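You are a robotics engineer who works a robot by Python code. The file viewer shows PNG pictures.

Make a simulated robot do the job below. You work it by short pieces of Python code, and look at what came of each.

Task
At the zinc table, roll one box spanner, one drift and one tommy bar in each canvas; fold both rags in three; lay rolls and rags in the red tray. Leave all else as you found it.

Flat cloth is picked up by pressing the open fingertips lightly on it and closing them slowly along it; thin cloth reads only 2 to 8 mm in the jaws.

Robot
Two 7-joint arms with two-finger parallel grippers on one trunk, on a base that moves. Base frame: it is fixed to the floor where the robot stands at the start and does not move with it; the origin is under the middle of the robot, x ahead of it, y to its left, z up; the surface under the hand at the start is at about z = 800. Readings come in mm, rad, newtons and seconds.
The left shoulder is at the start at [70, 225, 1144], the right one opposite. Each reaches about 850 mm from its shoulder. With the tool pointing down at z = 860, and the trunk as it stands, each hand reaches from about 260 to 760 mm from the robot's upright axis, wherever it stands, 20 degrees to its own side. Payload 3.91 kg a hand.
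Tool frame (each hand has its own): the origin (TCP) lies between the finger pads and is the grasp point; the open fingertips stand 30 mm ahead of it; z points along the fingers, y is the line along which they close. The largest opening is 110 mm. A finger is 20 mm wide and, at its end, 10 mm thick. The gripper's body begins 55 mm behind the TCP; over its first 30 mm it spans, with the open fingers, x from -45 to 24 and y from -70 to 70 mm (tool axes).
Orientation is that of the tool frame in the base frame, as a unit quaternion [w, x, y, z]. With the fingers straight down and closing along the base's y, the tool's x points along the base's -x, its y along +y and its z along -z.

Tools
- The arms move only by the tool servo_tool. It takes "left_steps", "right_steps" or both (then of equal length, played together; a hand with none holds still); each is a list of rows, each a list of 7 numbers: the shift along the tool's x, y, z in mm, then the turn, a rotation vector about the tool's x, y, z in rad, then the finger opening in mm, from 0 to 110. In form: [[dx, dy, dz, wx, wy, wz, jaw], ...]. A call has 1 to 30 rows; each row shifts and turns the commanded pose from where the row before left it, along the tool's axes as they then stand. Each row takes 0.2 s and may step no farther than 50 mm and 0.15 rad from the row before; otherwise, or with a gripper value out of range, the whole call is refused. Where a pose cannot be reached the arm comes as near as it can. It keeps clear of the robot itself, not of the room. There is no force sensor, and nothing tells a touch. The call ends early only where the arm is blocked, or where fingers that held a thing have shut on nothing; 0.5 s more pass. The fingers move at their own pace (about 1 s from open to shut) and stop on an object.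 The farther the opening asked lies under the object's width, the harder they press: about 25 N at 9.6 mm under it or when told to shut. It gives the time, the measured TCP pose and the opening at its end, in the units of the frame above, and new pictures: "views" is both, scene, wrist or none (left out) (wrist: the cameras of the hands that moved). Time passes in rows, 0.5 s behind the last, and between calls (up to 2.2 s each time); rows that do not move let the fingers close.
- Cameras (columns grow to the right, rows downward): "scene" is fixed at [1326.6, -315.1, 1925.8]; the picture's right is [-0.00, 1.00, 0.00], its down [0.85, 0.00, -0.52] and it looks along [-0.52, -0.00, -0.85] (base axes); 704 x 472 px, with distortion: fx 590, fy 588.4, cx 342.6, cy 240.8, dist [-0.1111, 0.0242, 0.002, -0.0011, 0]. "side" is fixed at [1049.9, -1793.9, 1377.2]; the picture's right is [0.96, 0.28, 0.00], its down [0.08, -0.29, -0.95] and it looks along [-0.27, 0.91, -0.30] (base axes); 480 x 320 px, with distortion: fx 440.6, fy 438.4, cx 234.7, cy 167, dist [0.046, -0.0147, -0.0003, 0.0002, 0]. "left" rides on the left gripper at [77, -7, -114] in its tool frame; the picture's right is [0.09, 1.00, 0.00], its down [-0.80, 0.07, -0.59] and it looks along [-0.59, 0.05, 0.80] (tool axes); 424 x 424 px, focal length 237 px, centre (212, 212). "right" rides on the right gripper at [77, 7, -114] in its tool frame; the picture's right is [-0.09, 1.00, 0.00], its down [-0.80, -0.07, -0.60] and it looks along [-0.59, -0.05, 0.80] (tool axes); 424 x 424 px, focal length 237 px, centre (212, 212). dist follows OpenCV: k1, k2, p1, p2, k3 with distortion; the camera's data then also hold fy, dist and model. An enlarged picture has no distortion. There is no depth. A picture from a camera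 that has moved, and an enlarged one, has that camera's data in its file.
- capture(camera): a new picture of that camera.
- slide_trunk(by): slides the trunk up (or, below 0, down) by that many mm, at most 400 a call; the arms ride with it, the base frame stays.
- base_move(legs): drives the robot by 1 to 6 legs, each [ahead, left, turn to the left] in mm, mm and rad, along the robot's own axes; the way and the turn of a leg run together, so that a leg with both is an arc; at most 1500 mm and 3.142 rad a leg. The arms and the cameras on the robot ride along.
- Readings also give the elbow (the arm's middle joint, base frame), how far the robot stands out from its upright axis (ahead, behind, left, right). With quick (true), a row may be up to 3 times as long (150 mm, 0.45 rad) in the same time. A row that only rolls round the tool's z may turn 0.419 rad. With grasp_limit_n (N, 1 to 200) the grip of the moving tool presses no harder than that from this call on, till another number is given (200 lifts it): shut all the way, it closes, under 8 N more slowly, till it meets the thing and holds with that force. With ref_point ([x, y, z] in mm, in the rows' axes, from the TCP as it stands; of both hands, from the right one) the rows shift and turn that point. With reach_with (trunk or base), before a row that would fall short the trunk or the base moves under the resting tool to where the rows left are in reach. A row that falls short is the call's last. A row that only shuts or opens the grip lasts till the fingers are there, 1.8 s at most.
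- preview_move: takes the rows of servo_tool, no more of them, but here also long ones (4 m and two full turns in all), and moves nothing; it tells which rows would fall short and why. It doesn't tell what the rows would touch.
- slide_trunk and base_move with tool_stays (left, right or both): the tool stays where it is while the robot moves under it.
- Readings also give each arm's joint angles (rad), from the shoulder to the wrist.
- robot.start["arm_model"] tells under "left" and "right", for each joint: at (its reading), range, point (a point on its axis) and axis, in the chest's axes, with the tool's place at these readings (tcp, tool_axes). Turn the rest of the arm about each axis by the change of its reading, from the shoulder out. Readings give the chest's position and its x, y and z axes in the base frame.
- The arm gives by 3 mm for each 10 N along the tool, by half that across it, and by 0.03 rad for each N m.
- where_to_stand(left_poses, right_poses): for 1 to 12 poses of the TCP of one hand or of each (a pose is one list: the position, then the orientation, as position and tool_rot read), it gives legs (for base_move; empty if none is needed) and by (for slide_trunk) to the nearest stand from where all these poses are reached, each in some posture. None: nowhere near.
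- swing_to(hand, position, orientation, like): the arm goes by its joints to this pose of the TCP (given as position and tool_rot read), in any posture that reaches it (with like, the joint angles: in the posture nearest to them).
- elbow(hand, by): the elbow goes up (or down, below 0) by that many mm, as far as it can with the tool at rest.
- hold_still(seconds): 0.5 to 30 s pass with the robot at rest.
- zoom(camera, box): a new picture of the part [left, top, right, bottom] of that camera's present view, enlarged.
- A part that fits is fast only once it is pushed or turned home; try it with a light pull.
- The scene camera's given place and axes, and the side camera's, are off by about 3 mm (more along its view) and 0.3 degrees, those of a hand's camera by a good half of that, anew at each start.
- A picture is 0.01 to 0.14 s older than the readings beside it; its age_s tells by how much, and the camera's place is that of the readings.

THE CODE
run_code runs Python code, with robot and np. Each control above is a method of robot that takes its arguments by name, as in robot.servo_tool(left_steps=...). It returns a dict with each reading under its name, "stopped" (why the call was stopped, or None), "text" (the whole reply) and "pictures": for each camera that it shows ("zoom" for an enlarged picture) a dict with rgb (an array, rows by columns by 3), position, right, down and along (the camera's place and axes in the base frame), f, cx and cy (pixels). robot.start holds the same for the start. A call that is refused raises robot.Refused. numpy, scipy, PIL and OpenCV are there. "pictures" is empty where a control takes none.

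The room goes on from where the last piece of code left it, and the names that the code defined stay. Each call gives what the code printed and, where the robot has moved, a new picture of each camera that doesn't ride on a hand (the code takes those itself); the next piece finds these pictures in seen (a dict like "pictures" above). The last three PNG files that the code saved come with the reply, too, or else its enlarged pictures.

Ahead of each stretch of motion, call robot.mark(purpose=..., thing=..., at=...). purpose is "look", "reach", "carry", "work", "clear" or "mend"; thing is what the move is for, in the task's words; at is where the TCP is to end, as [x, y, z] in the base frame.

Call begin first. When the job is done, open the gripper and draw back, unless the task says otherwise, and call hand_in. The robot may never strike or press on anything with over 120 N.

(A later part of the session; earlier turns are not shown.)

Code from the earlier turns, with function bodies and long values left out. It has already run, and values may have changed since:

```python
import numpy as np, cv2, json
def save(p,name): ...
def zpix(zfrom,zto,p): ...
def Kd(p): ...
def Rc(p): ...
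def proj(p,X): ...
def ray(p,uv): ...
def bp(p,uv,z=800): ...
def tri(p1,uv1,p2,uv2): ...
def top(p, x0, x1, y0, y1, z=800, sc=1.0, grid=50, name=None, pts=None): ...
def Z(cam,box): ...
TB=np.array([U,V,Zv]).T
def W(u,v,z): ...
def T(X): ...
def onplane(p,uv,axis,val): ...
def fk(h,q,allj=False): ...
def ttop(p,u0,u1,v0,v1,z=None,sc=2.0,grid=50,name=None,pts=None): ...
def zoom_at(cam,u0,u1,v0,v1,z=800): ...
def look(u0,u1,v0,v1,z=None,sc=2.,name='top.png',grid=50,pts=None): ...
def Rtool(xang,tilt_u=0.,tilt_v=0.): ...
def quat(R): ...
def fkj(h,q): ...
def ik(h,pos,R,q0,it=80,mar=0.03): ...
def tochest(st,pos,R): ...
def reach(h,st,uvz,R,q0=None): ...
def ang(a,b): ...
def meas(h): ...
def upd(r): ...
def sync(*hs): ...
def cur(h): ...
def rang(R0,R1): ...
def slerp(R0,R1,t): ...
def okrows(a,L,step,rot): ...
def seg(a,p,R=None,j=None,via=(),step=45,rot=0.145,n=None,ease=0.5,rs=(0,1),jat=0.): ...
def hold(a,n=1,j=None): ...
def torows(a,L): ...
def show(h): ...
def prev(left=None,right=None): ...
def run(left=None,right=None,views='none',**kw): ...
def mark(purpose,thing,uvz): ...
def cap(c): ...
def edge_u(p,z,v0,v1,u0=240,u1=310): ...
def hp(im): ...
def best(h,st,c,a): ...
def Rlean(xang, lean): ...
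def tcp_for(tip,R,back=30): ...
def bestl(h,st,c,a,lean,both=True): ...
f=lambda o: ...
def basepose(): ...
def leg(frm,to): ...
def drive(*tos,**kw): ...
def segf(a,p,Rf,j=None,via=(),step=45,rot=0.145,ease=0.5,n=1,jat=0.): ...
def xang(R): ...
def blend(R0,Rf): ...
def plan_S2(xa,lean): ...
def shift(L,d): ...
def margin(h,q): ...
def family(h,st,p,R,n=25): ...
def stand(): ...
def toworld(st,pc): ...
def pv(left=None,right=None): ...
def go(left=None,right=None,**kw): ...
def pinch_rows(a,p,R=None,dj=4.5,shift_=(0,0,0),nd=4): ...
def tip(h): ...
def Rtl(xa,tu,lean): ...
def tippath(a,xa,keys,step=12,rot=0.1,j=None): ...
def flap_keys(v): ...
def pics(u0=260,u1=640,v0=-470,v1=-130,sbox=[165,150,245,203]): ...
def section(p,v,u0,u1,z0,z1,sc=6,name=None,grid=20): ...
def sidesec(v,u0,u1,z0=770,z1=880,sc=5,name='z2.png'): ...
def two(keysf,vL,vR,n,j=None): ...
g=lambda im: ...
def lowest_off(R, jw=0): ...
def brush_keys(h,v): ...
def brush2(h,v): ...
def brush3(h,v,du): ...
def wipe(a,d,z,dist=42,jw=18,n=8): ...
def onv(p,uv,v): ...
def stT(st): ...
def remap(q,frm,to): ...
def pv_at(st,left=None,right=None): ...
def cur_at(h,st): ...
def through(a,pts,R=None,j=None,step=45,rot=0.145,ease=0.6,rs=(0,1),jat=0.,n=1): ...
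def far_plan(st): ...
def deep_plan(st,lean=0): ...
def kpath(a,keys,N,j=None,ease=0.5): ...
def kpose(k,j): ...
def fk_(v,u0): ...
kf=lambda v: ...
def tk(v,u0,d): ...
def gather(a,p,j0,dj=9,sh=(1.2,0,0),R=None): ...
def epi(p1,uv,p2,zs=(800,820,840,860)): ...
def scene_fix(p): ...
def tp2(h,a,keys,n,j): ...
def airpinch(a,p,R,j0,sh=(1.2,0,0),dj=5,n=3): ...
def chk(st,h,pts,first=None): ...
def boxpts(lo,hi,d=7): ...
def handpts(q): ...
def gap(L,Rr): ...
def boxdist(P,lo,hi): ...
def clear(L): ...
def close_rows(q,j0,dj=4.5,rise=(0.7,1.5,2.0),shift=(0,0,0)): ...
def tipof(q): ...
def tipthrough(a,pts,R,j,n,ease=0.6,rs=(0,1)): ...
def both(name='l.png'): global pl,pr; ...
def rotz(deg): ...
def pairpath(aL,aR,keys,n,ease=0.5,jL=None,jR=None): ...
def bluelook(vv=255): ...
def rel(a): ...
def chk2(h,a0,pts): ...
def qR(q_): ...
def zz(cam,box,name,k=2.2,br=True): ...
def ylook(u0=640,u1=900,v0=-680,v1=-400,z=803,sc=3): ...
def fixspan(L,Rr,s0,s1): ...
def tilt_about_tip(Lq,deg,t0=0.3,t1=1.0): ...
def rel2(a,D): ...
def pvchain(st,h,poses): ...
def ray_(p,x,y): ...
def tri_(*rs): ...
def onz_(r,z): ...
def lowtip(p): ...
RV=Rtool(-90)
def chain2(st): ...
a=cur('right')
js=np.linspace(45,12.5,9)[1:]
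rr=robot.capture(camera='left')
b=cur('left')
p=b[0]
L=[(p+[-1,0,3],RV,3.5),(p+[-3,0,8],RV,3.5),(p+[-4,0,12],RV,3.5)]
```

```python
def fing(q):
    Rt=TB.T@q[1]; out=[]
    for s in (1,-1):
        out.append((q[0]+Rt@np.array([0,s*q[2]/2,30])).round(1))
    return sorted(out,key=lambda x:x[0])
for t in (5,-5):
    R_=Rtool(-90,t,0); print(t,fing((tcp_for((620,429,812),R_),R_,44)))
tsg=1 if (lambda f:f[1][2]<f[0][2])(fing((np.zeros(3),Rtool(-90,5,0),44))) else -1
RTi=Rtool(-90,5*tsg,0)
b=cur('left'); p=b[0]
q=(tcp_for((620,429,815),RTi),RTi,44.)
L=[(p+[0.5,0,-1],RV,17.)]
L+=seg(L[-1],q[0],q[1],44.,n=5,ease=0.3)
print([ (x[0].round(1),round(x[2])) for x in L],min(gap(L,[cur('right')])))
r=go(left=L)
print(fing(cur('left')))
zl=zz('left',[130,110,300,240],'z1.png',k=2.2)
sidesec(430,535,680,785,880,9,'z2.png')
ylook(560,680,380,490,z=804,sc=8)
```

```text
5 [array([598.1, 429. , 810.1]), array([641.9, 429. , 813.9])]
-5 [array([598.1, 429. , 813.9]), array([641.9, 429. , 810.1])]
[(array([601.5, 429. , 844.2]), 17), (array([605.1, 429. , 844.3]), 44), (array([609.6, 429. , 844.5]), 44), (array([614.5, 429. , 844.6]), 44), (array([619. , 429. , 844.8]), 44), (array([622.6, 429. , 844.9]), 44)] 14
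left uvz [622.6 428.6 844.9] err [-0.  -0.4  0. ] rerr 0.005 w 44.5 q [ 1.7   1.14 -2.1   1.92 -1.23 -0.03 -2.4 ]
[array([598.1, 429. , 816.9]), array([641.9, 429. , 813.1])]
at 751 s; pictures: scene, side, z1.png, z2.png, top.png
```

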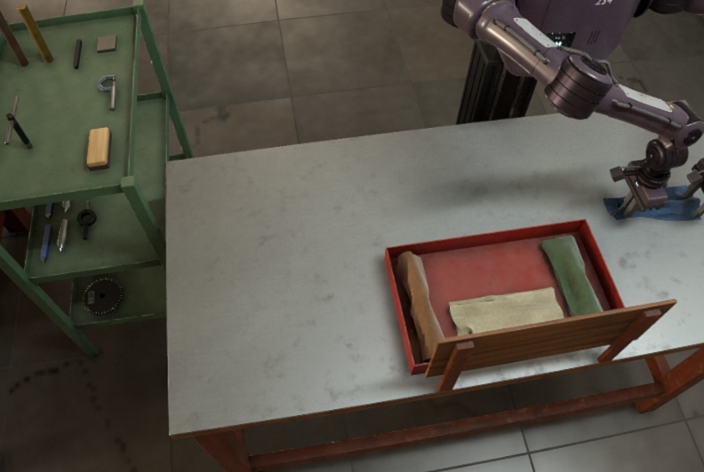

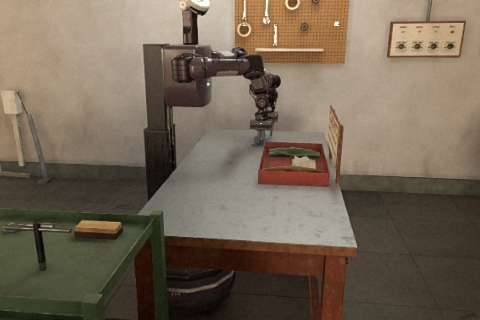

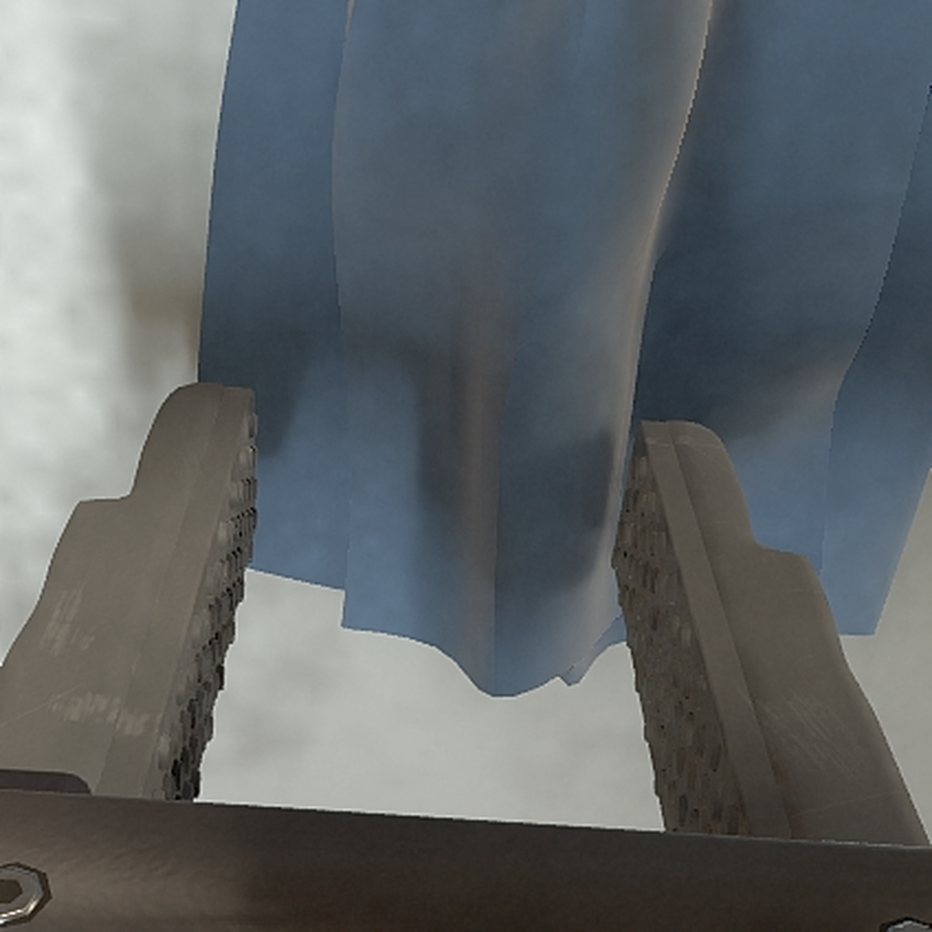

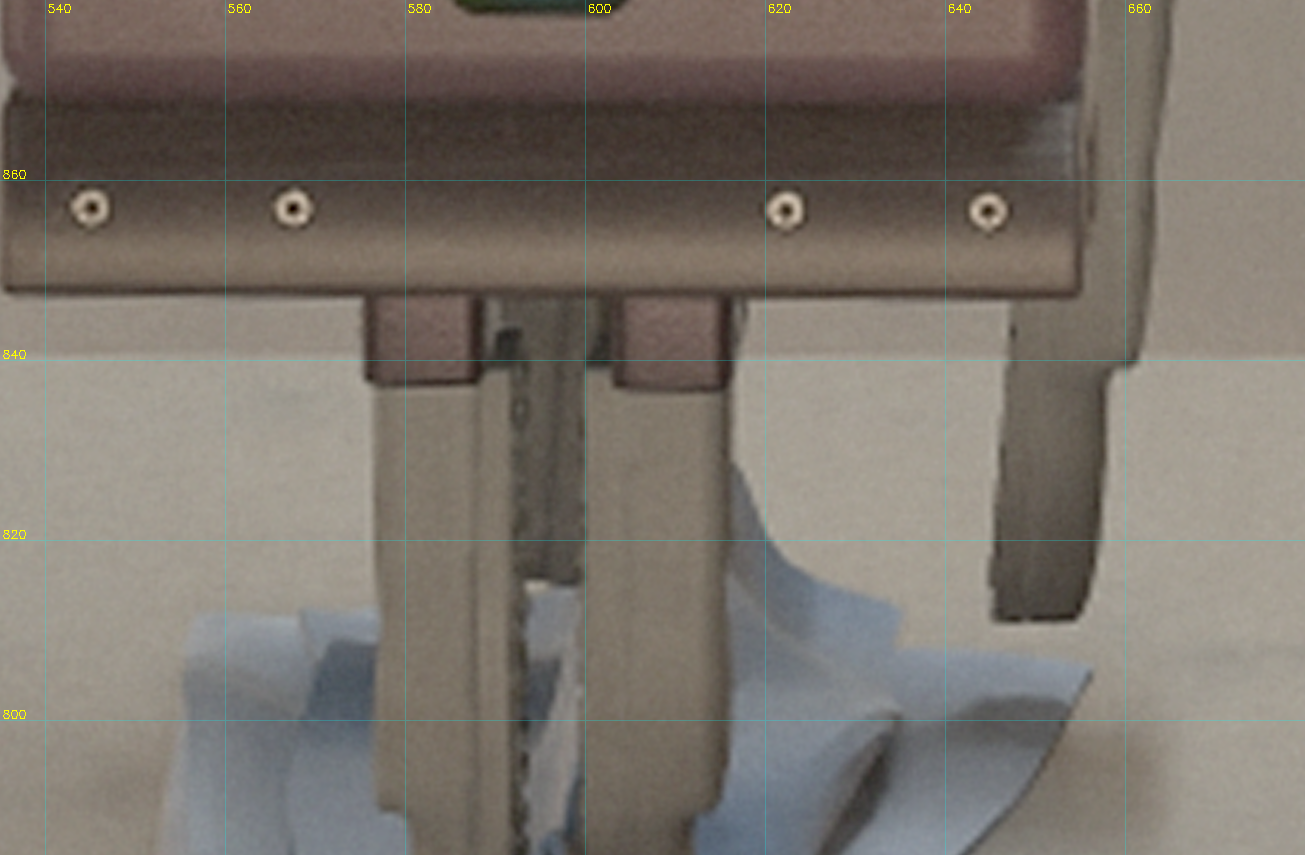

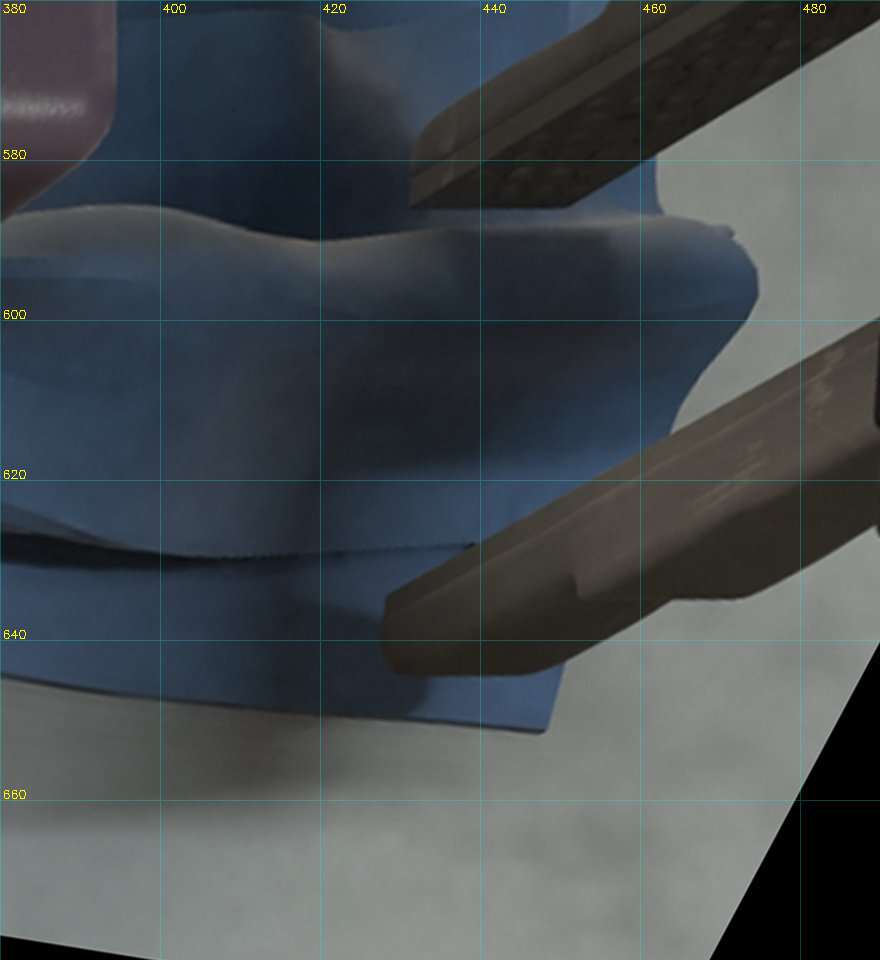

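```python
def pose_far(ufar,zfar,j,R_):
    Rt=TB.T@R_
    offs=sorted([Rt@np.array([0,s*j/2,30]) for s in (1,-1)],key=lambda x:x[0])
    return (np.array([ufar,429,zfar])-offs[1],R_,float(j))
L=[pose_far(641.5,807,44,RTi),pose_far(641.5,802,44,RTi),pose_far(641.5,799.6,44,RTi),pose_far(641.5,799.6,44,RTi)]
for j in (40,36,32,28,24,20,16.5):
    L.append(pose_far(597.7+j,799.6,j,RTi))
print(min(gap(L,[cur('right')])))
r=go(left=L)
print(fing(cur('left')))
zl=zz('left',[130,110,300,240],'z1.png',k=2.2)
sidesec(430,535,680,785,880,9,'z2.png')
ylook(560,680,380,490,z=804,sc=8)
```

```text
14
left uvz [610.1 428.6 833.3] err [ 1.5 -0.4  3.1] rerr 0.005 w 17.2 q [ 1.7   1.15 -2.15  1.94 -1.19 -0.05 -2.39]
[array([597.8, 429. , 801. ]), array([614.2, 429. , 799.6])]
at 754 s; pictures: scene, side, z1.png, z2.png, top.png
```

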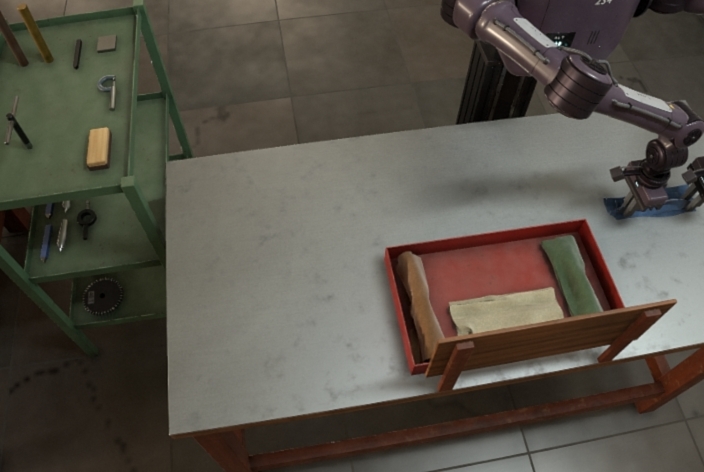

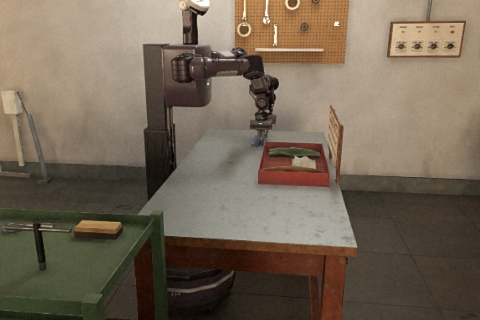

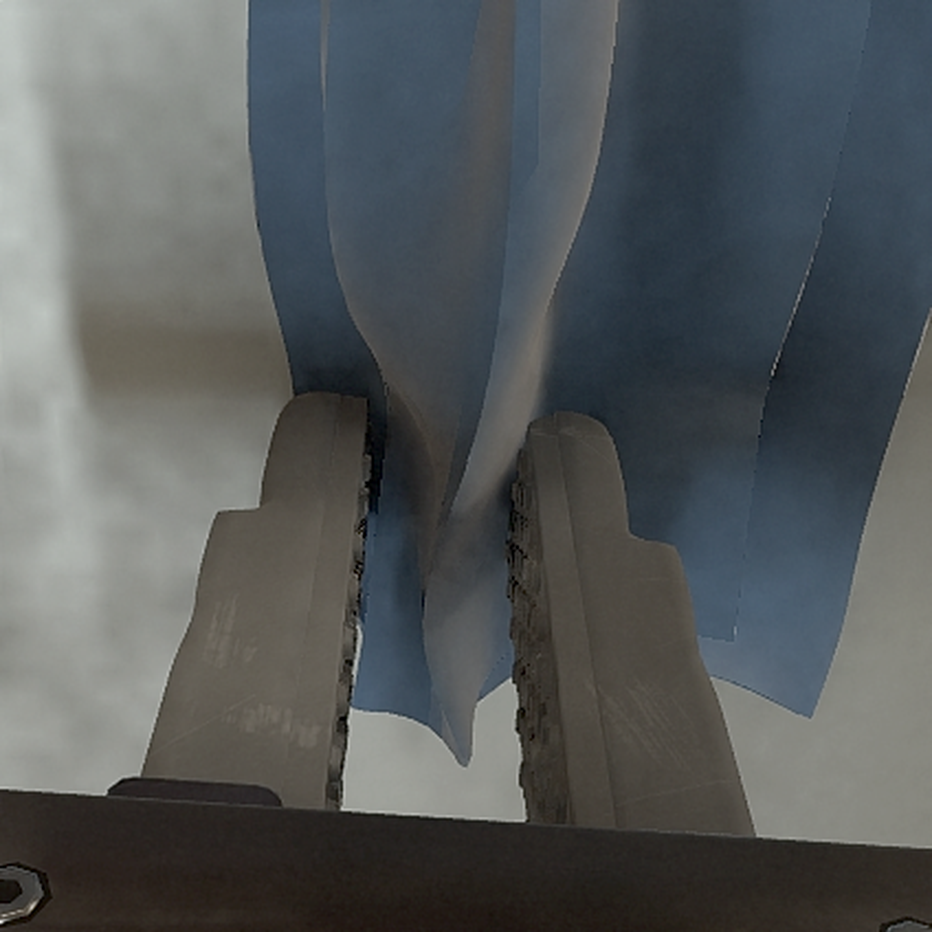

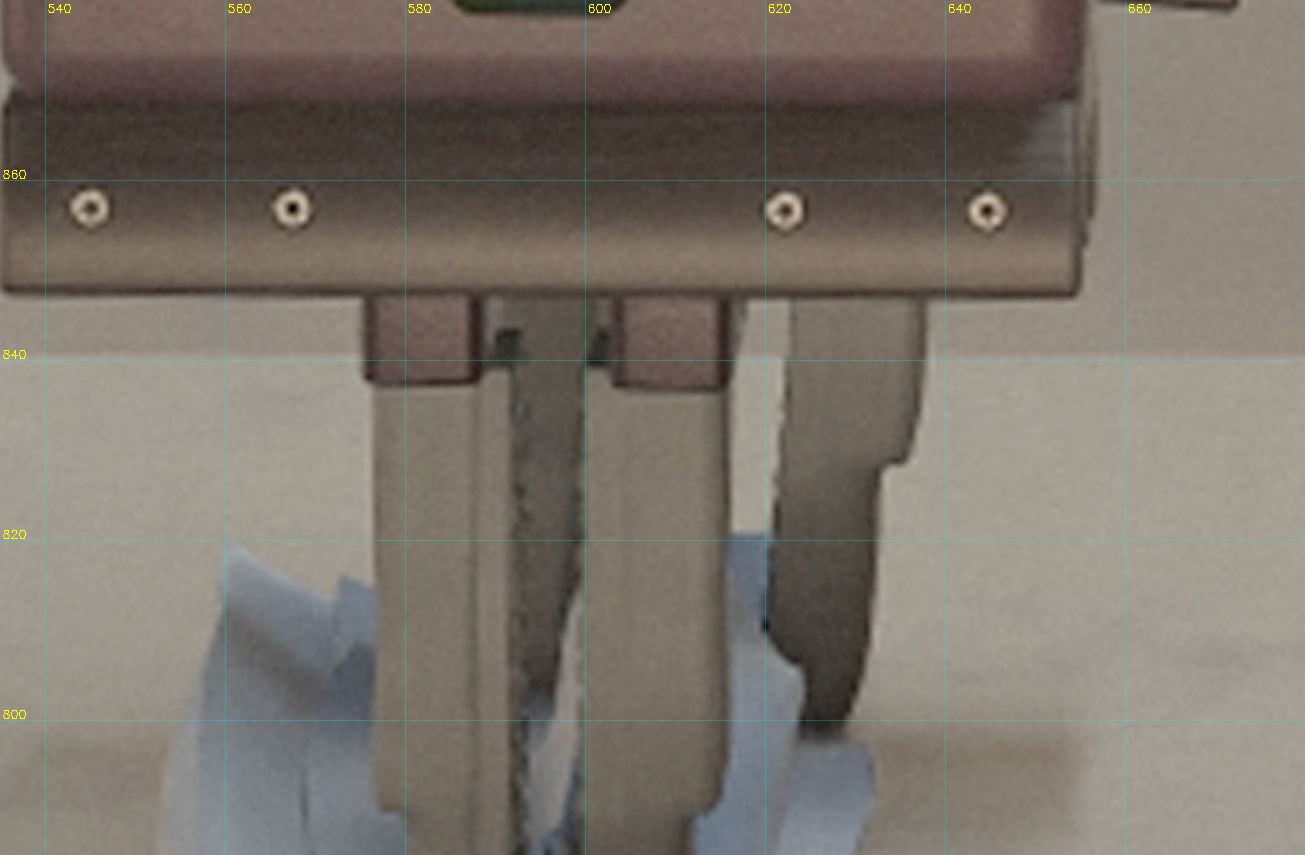

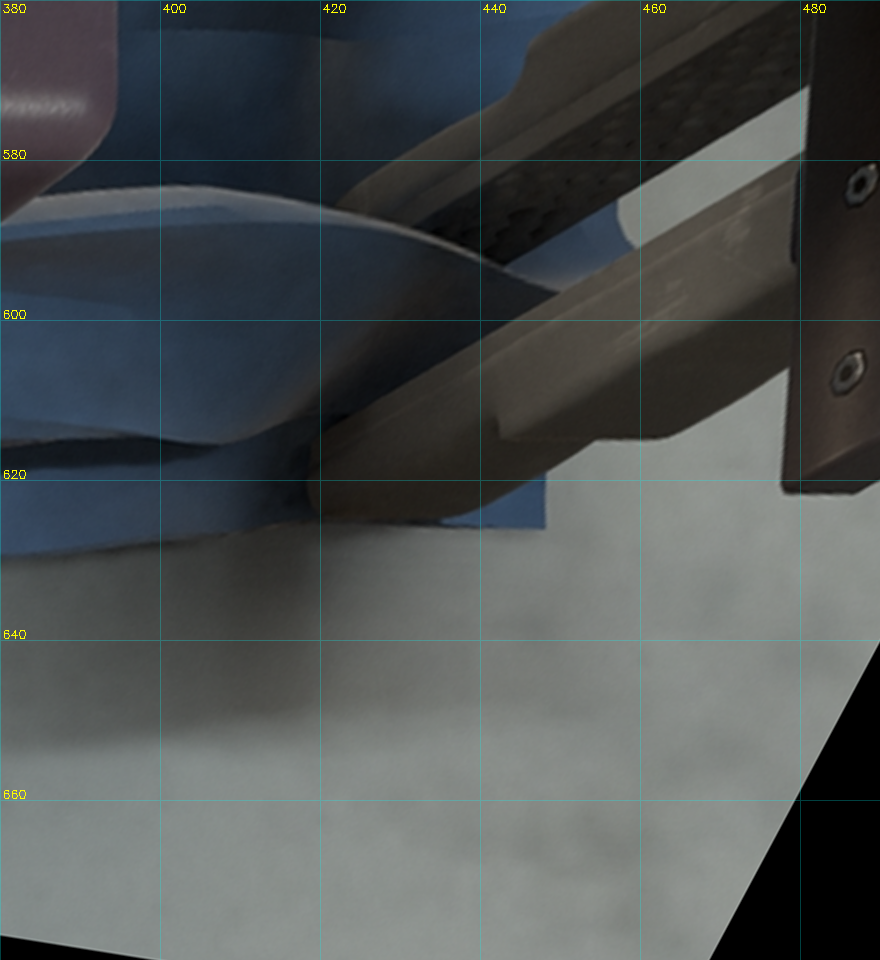

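```python
L=[pose_far(597.7+12.5,800.0,12.5,RTi)]
c=tipof(L[0]); print(c)
for j,dz in ((8,1.0),(3.5,2.2),(3.5,2.7)):
    L.append((tcp_for(c+[-1.0,0,dz],RTi),RTi,j))
r=go(left=L)
both()
ylook(520,700,200,500,z=804,sc=4)
zz('scene',[380,200,640,390],'z1.png',k=1.9)
```

```text
[603.97378314 429.         800.54472339]
left uvz [606.3 428.6 834.7] err [ 0.7 -0.4  1.6] rerr 0.003 w 6.6 q [ 1.71  1.17 -2.15  1.95 -1.19 -0.05 -2.39]
at 755 s; pictures: scene, side, l.png, top.png, z1.png
```

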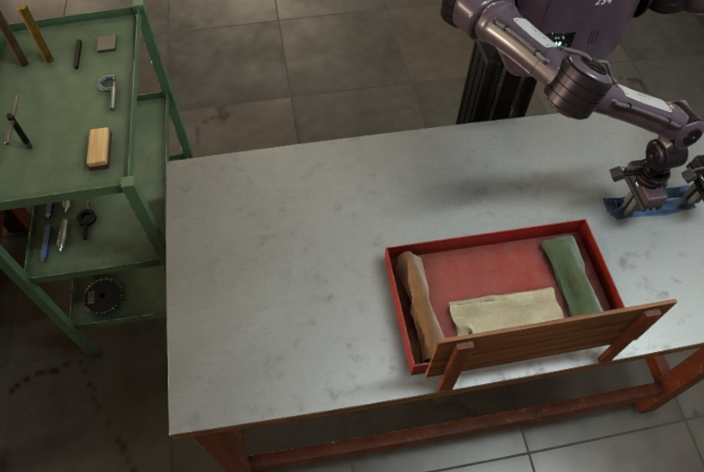

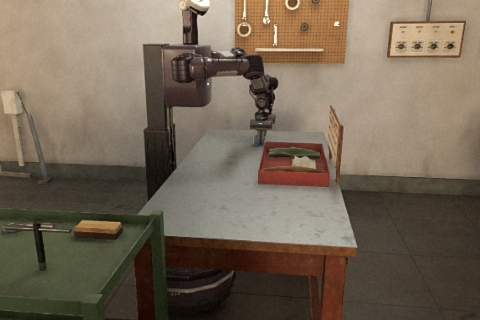

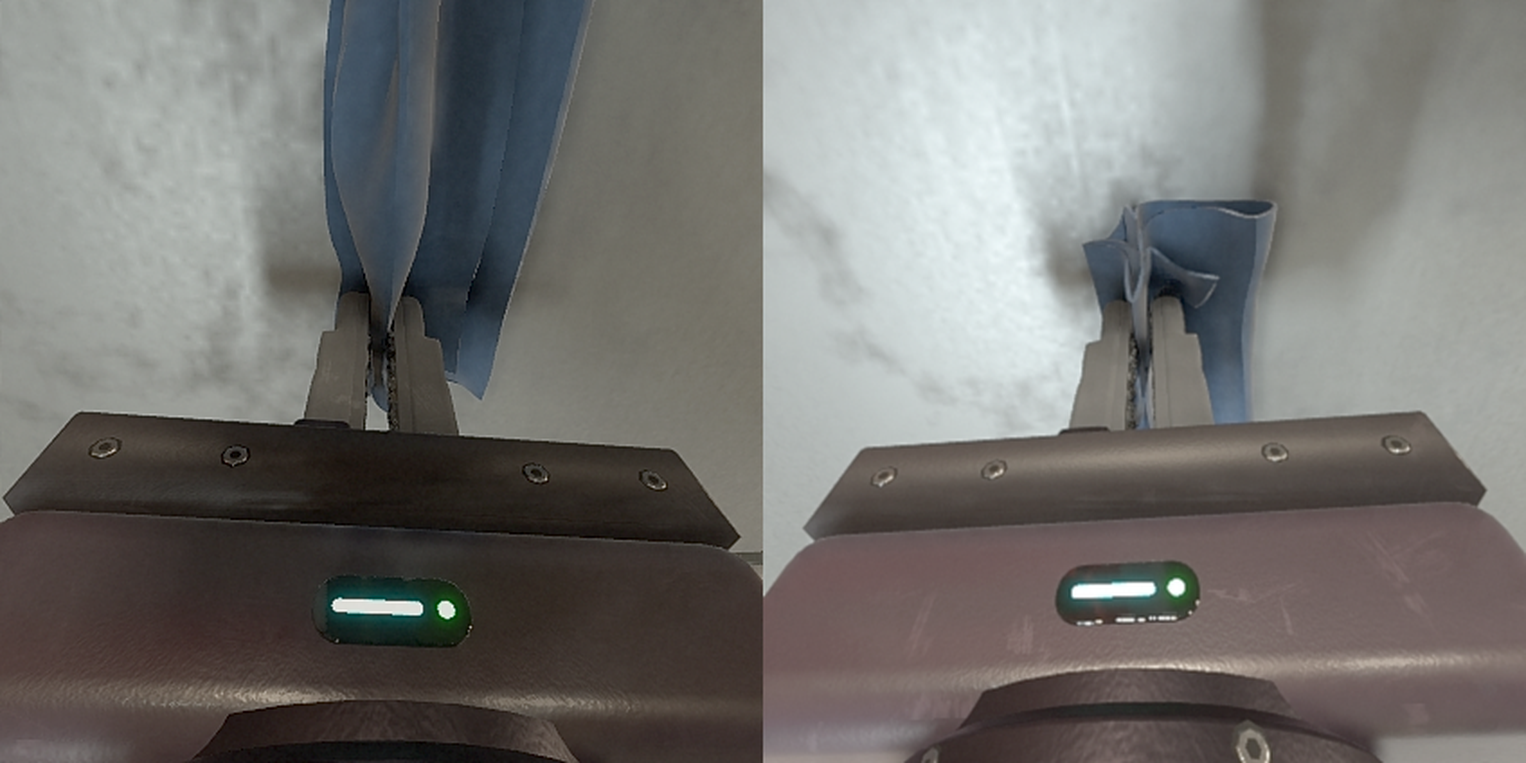

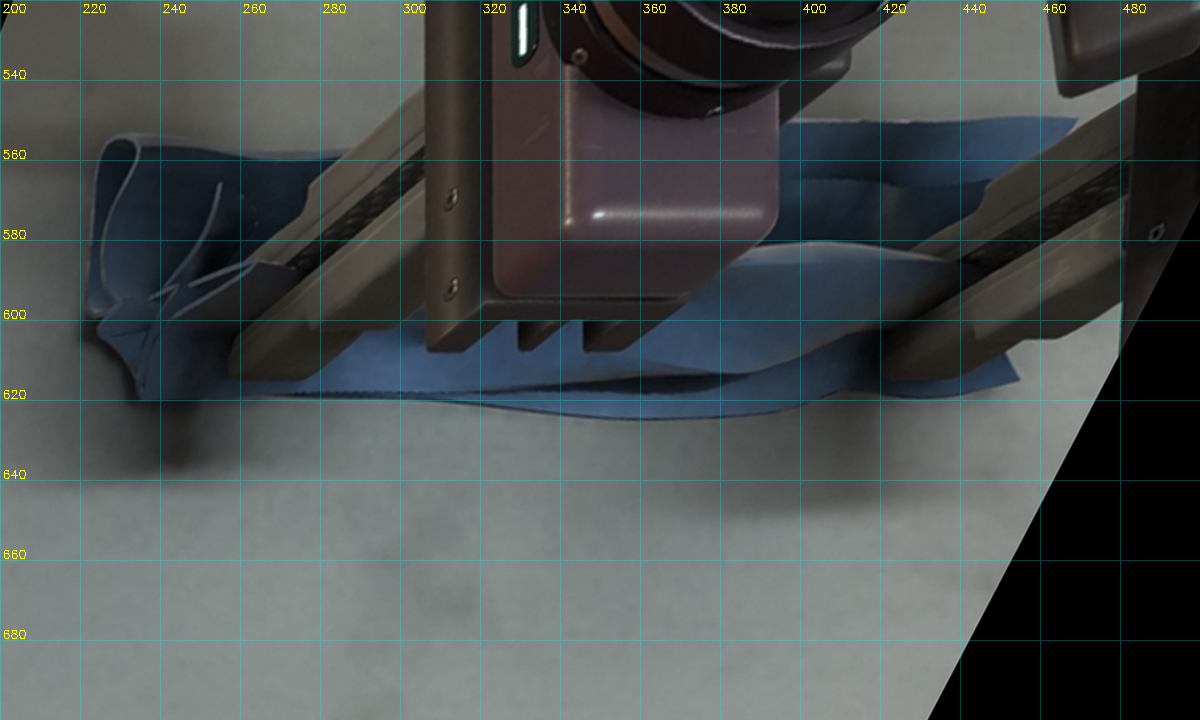

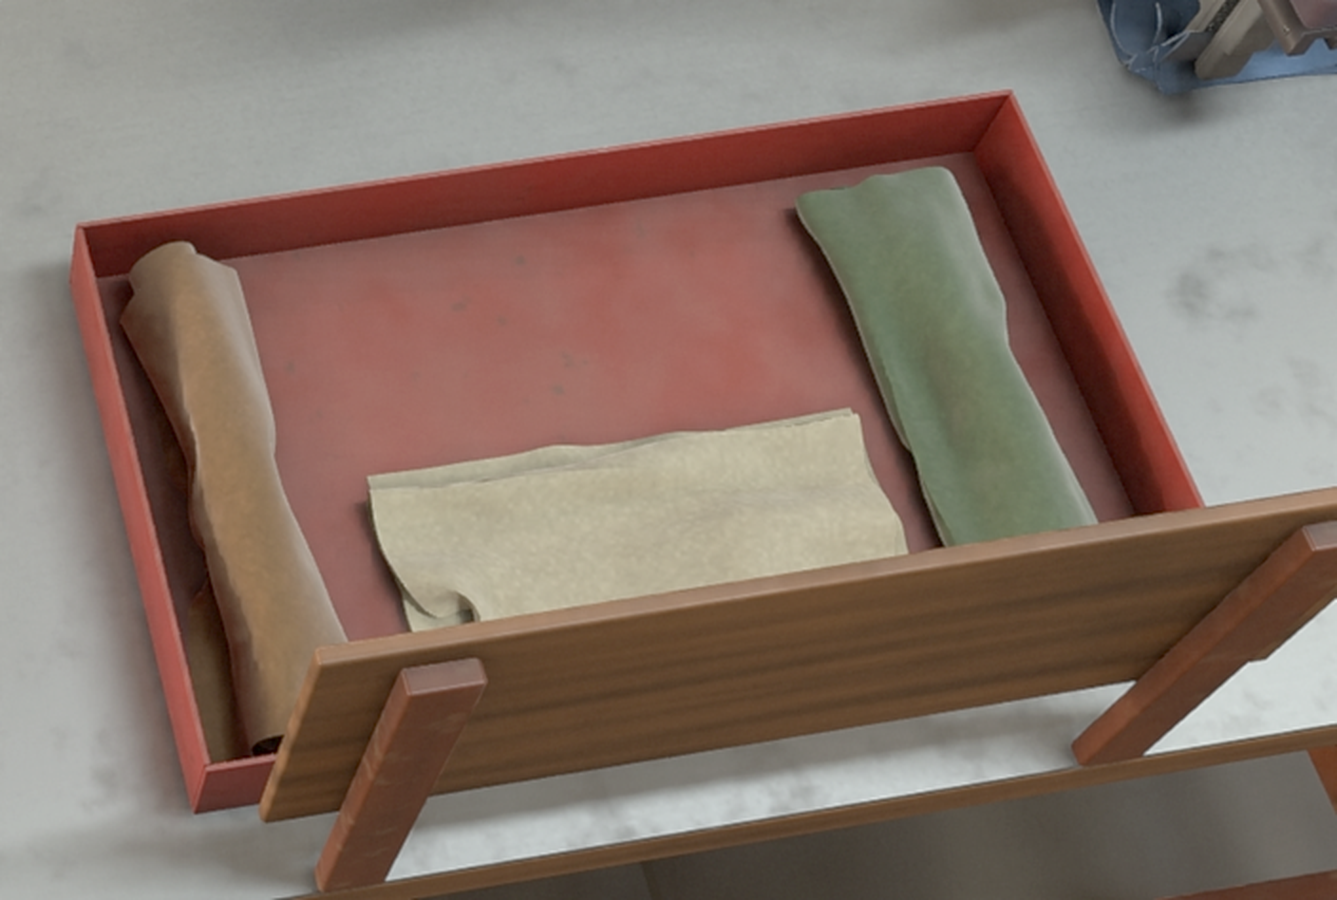

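```python
aL,aR=cur('left'),cur('right')
print(tipof(aL),tipof(aR))
keys=[(602,347,825,0),(604,335,872,0),(620,268,918,0),(655,90,934,0),(682,-70,926,0),(686,-103,914,0)]
L,Rr=pairpath(aL,aR,keys,26,ease=0.75)
print(okrows(aL,L,45,0.145),min(gap(L,Rr)),clear(L),clear(Rr))
print([tipof(q).round().tolist() for q in Rr[::3]])
print(pv(L,Rr)[:300])
mark('carry','blue rag',(699,-185,835))
r=go(L[:8],Rr[:8]) if False else None
```

```text
[602.97378314 429.         803.24472339] [605.  265.  803.2]
True 14 {'sign': 158, 'near': 66, 'far': 194, 'lw': 75, 'rw': 268} {'sign': 167, 'near': 65, 'far': 202, 'lw': 68, 'rw': 142}
[[604.0, 265.0, 810.0], [604.0, 261.0, 850.0], [611.0, 229.0, 898.0], [627.0, 159.0, 923.0], [643.0, 77.0, 932.0], [659.0, -6.0, 934.0], [672.0, -82.0, 932.0], [682.0, -142.0, 927.0], [686.0, -179.0, 917.0]]
every row is in reach
at 755 s; pictures: scene, side
```

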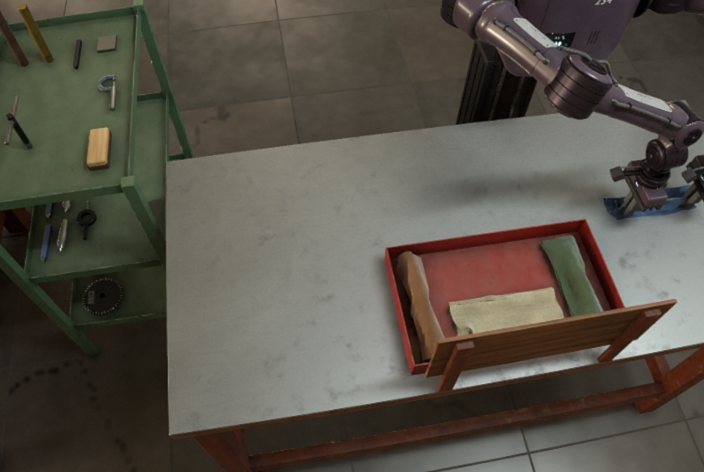

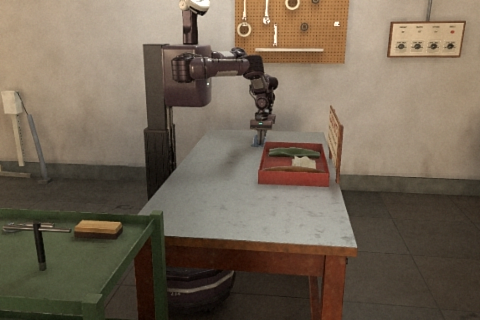

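```python
L,Rr=pairpath(aL,aR,[(602,347,825,0),(603,340,860,0),(607,325,885,0)],7,ease=0.6)
r=go(L,Rr)
both()
sidesec(210,520,700,790,930,6,'z2.png')
zz('scene',[570,130,704,250],'z1.png',k=1.6)
```

```text
left uvz [608.2 406.7 915.4] err [-0.4 -0.3  0.5] rerr 0.004 w 6.5 q [ 1.9   1.17 -2.08  2.08 -1.38  0.08 -2.26]
right uvz [608.4 242.7 914.9] err [ 0.4 -0.3 -0.1] rerr 0.005 w 6.0 q [ 1.78 -0.22 -1.89  1.48 -1.22  0.23  1.72]
at 757 s; pictures: scene, side, l.png, z2.png, z1.png
```

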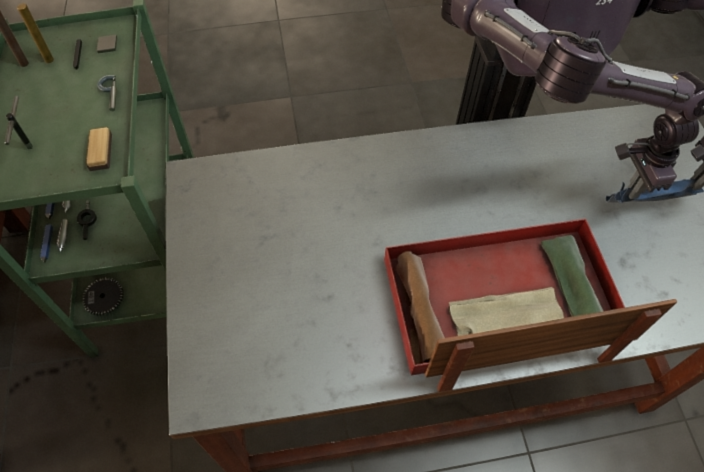

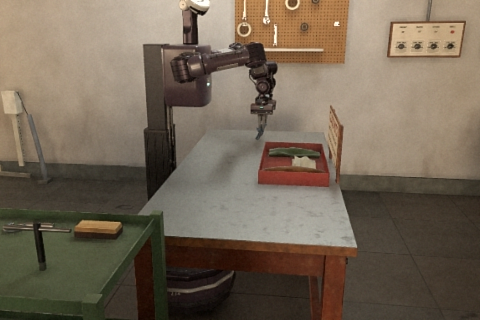

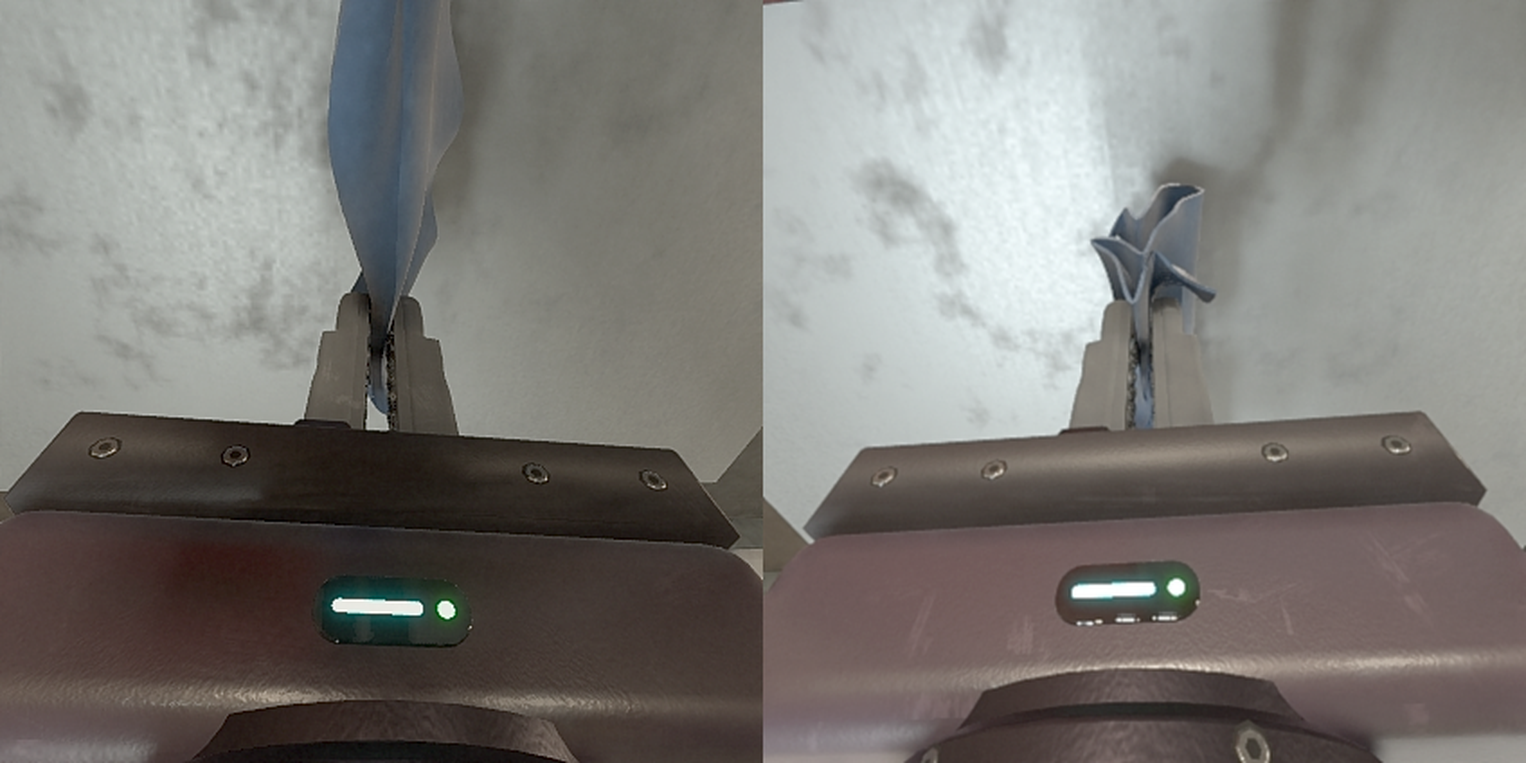

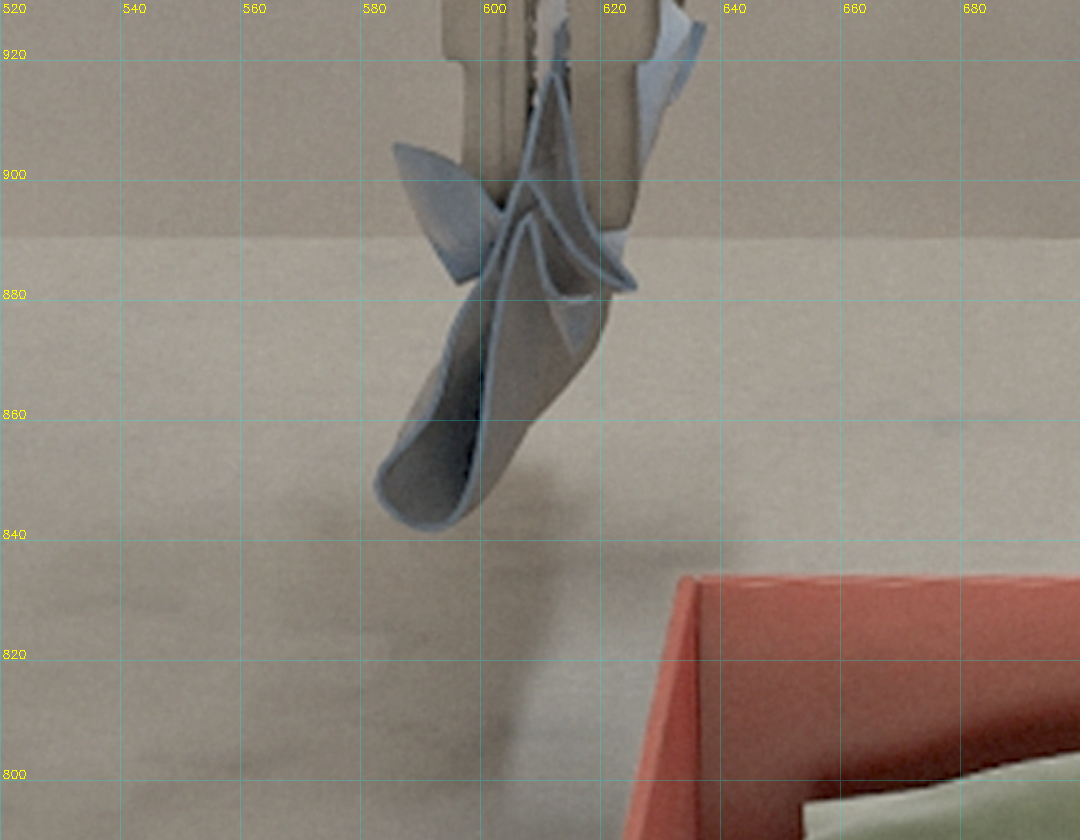

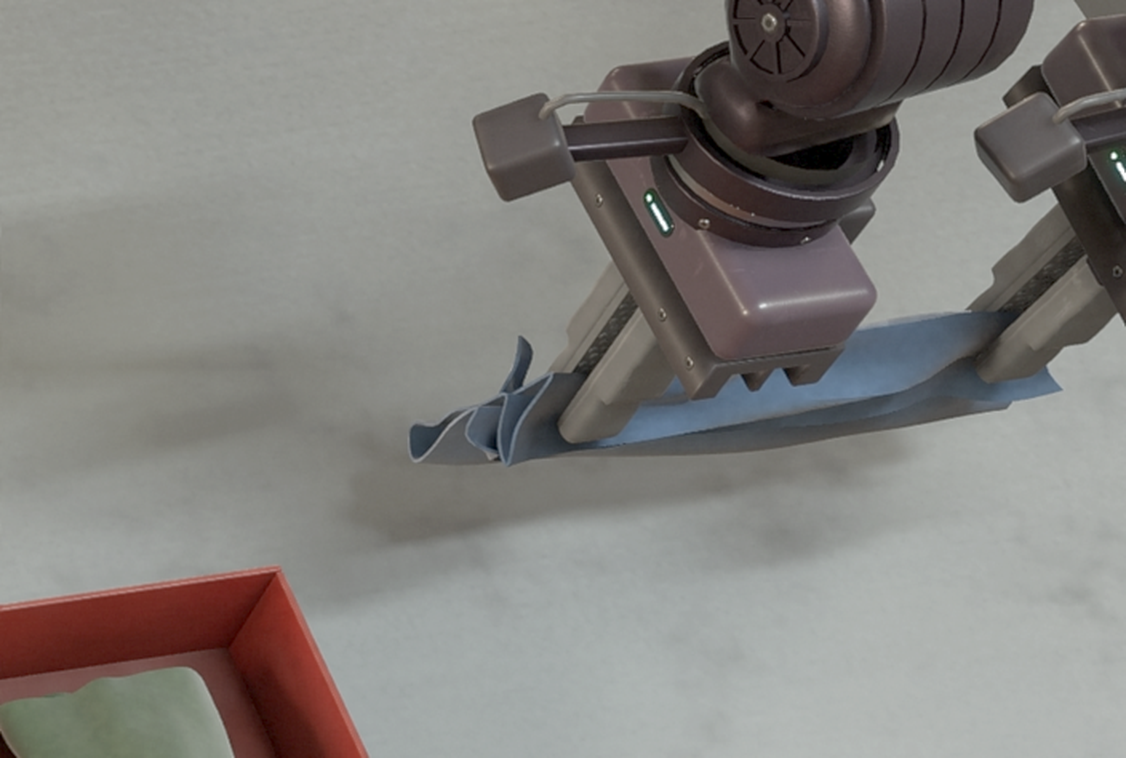

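```python
aL,aR=cur('left'),cur('right')
keys=[(620,268,918,0),(652,90,932,0),(672,-55,925,0),(676,-98,898,0),(675,-103,868,0),(676,-103,850,0)]
L,Rr=pairpath(aL,aR,keys,21,ease=0.6)
L2,R2=pairpath(L[-1],Rr[-1],[(682,-103,839,0),(693,-103,826,0),(700,-103,815,0),(702,-103,805.5,0)],8,ease=0.4)
L+=L2; Rr+=R2
print(okrows(aL,L,45,0.145),min(gap(L,Rr)),clear(L),clear(Rr))
print([tipof(q).round().tolist() for q in L[12:]])
r=go(L,Rr)
both()
sidesec(-225,620,800,795,900,6,'z2.png')
ylook(620,800,-260,60,z=808,sc=4)
```

```text
True 14 {'sign': 141, 'near': 21, 'far': 126, 'lw': 73, 'rw': 212} {'sign': 151, 'near': 22, 'far': 133, 'lw': 67, 'rw': 81}
[[662.0, 97.0, 930.0], [666.0, 68.0, 929.0], [669.0, 42.0, 927.0], [672.0, 17.0, 923.0], [674.0, -6.0, 910.0], [675.0, -17.0, 895.0], [674.0, -21.0, 877.0], [674.0, -21.0, 861.0], [675.0, -21.0, 850.0], [677.0, -21.0, 846.0], [680.0, -21.0, 840.0], [685.0, -21.0, 834.0], [690.0, -21.0, 829.0], [695.0, -21.0, 822.0], [699.0, -21.0, 816.0], [700.0, -21.0, 810.0], [701.0, -21.0, 806.0]]
left uvz [702.8 -23.4 838.2] err [-0.8 -2.4  2.8] rerr 0.001 w 6.5 q [ 1.52 -0.35 -2.02  0.85 -1.23  0.33 -1.89]
right uvz [ 702.9 -186.5  837. ] err [-0.1 -1.5  1.5] rerr 0.005 w 6.0 q [ 1.75  0.88 -2.2   1.7  -1.06  0.05  0.79]
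at 763 s; pictures: scene, side, l.png, z2.png, top.png
```

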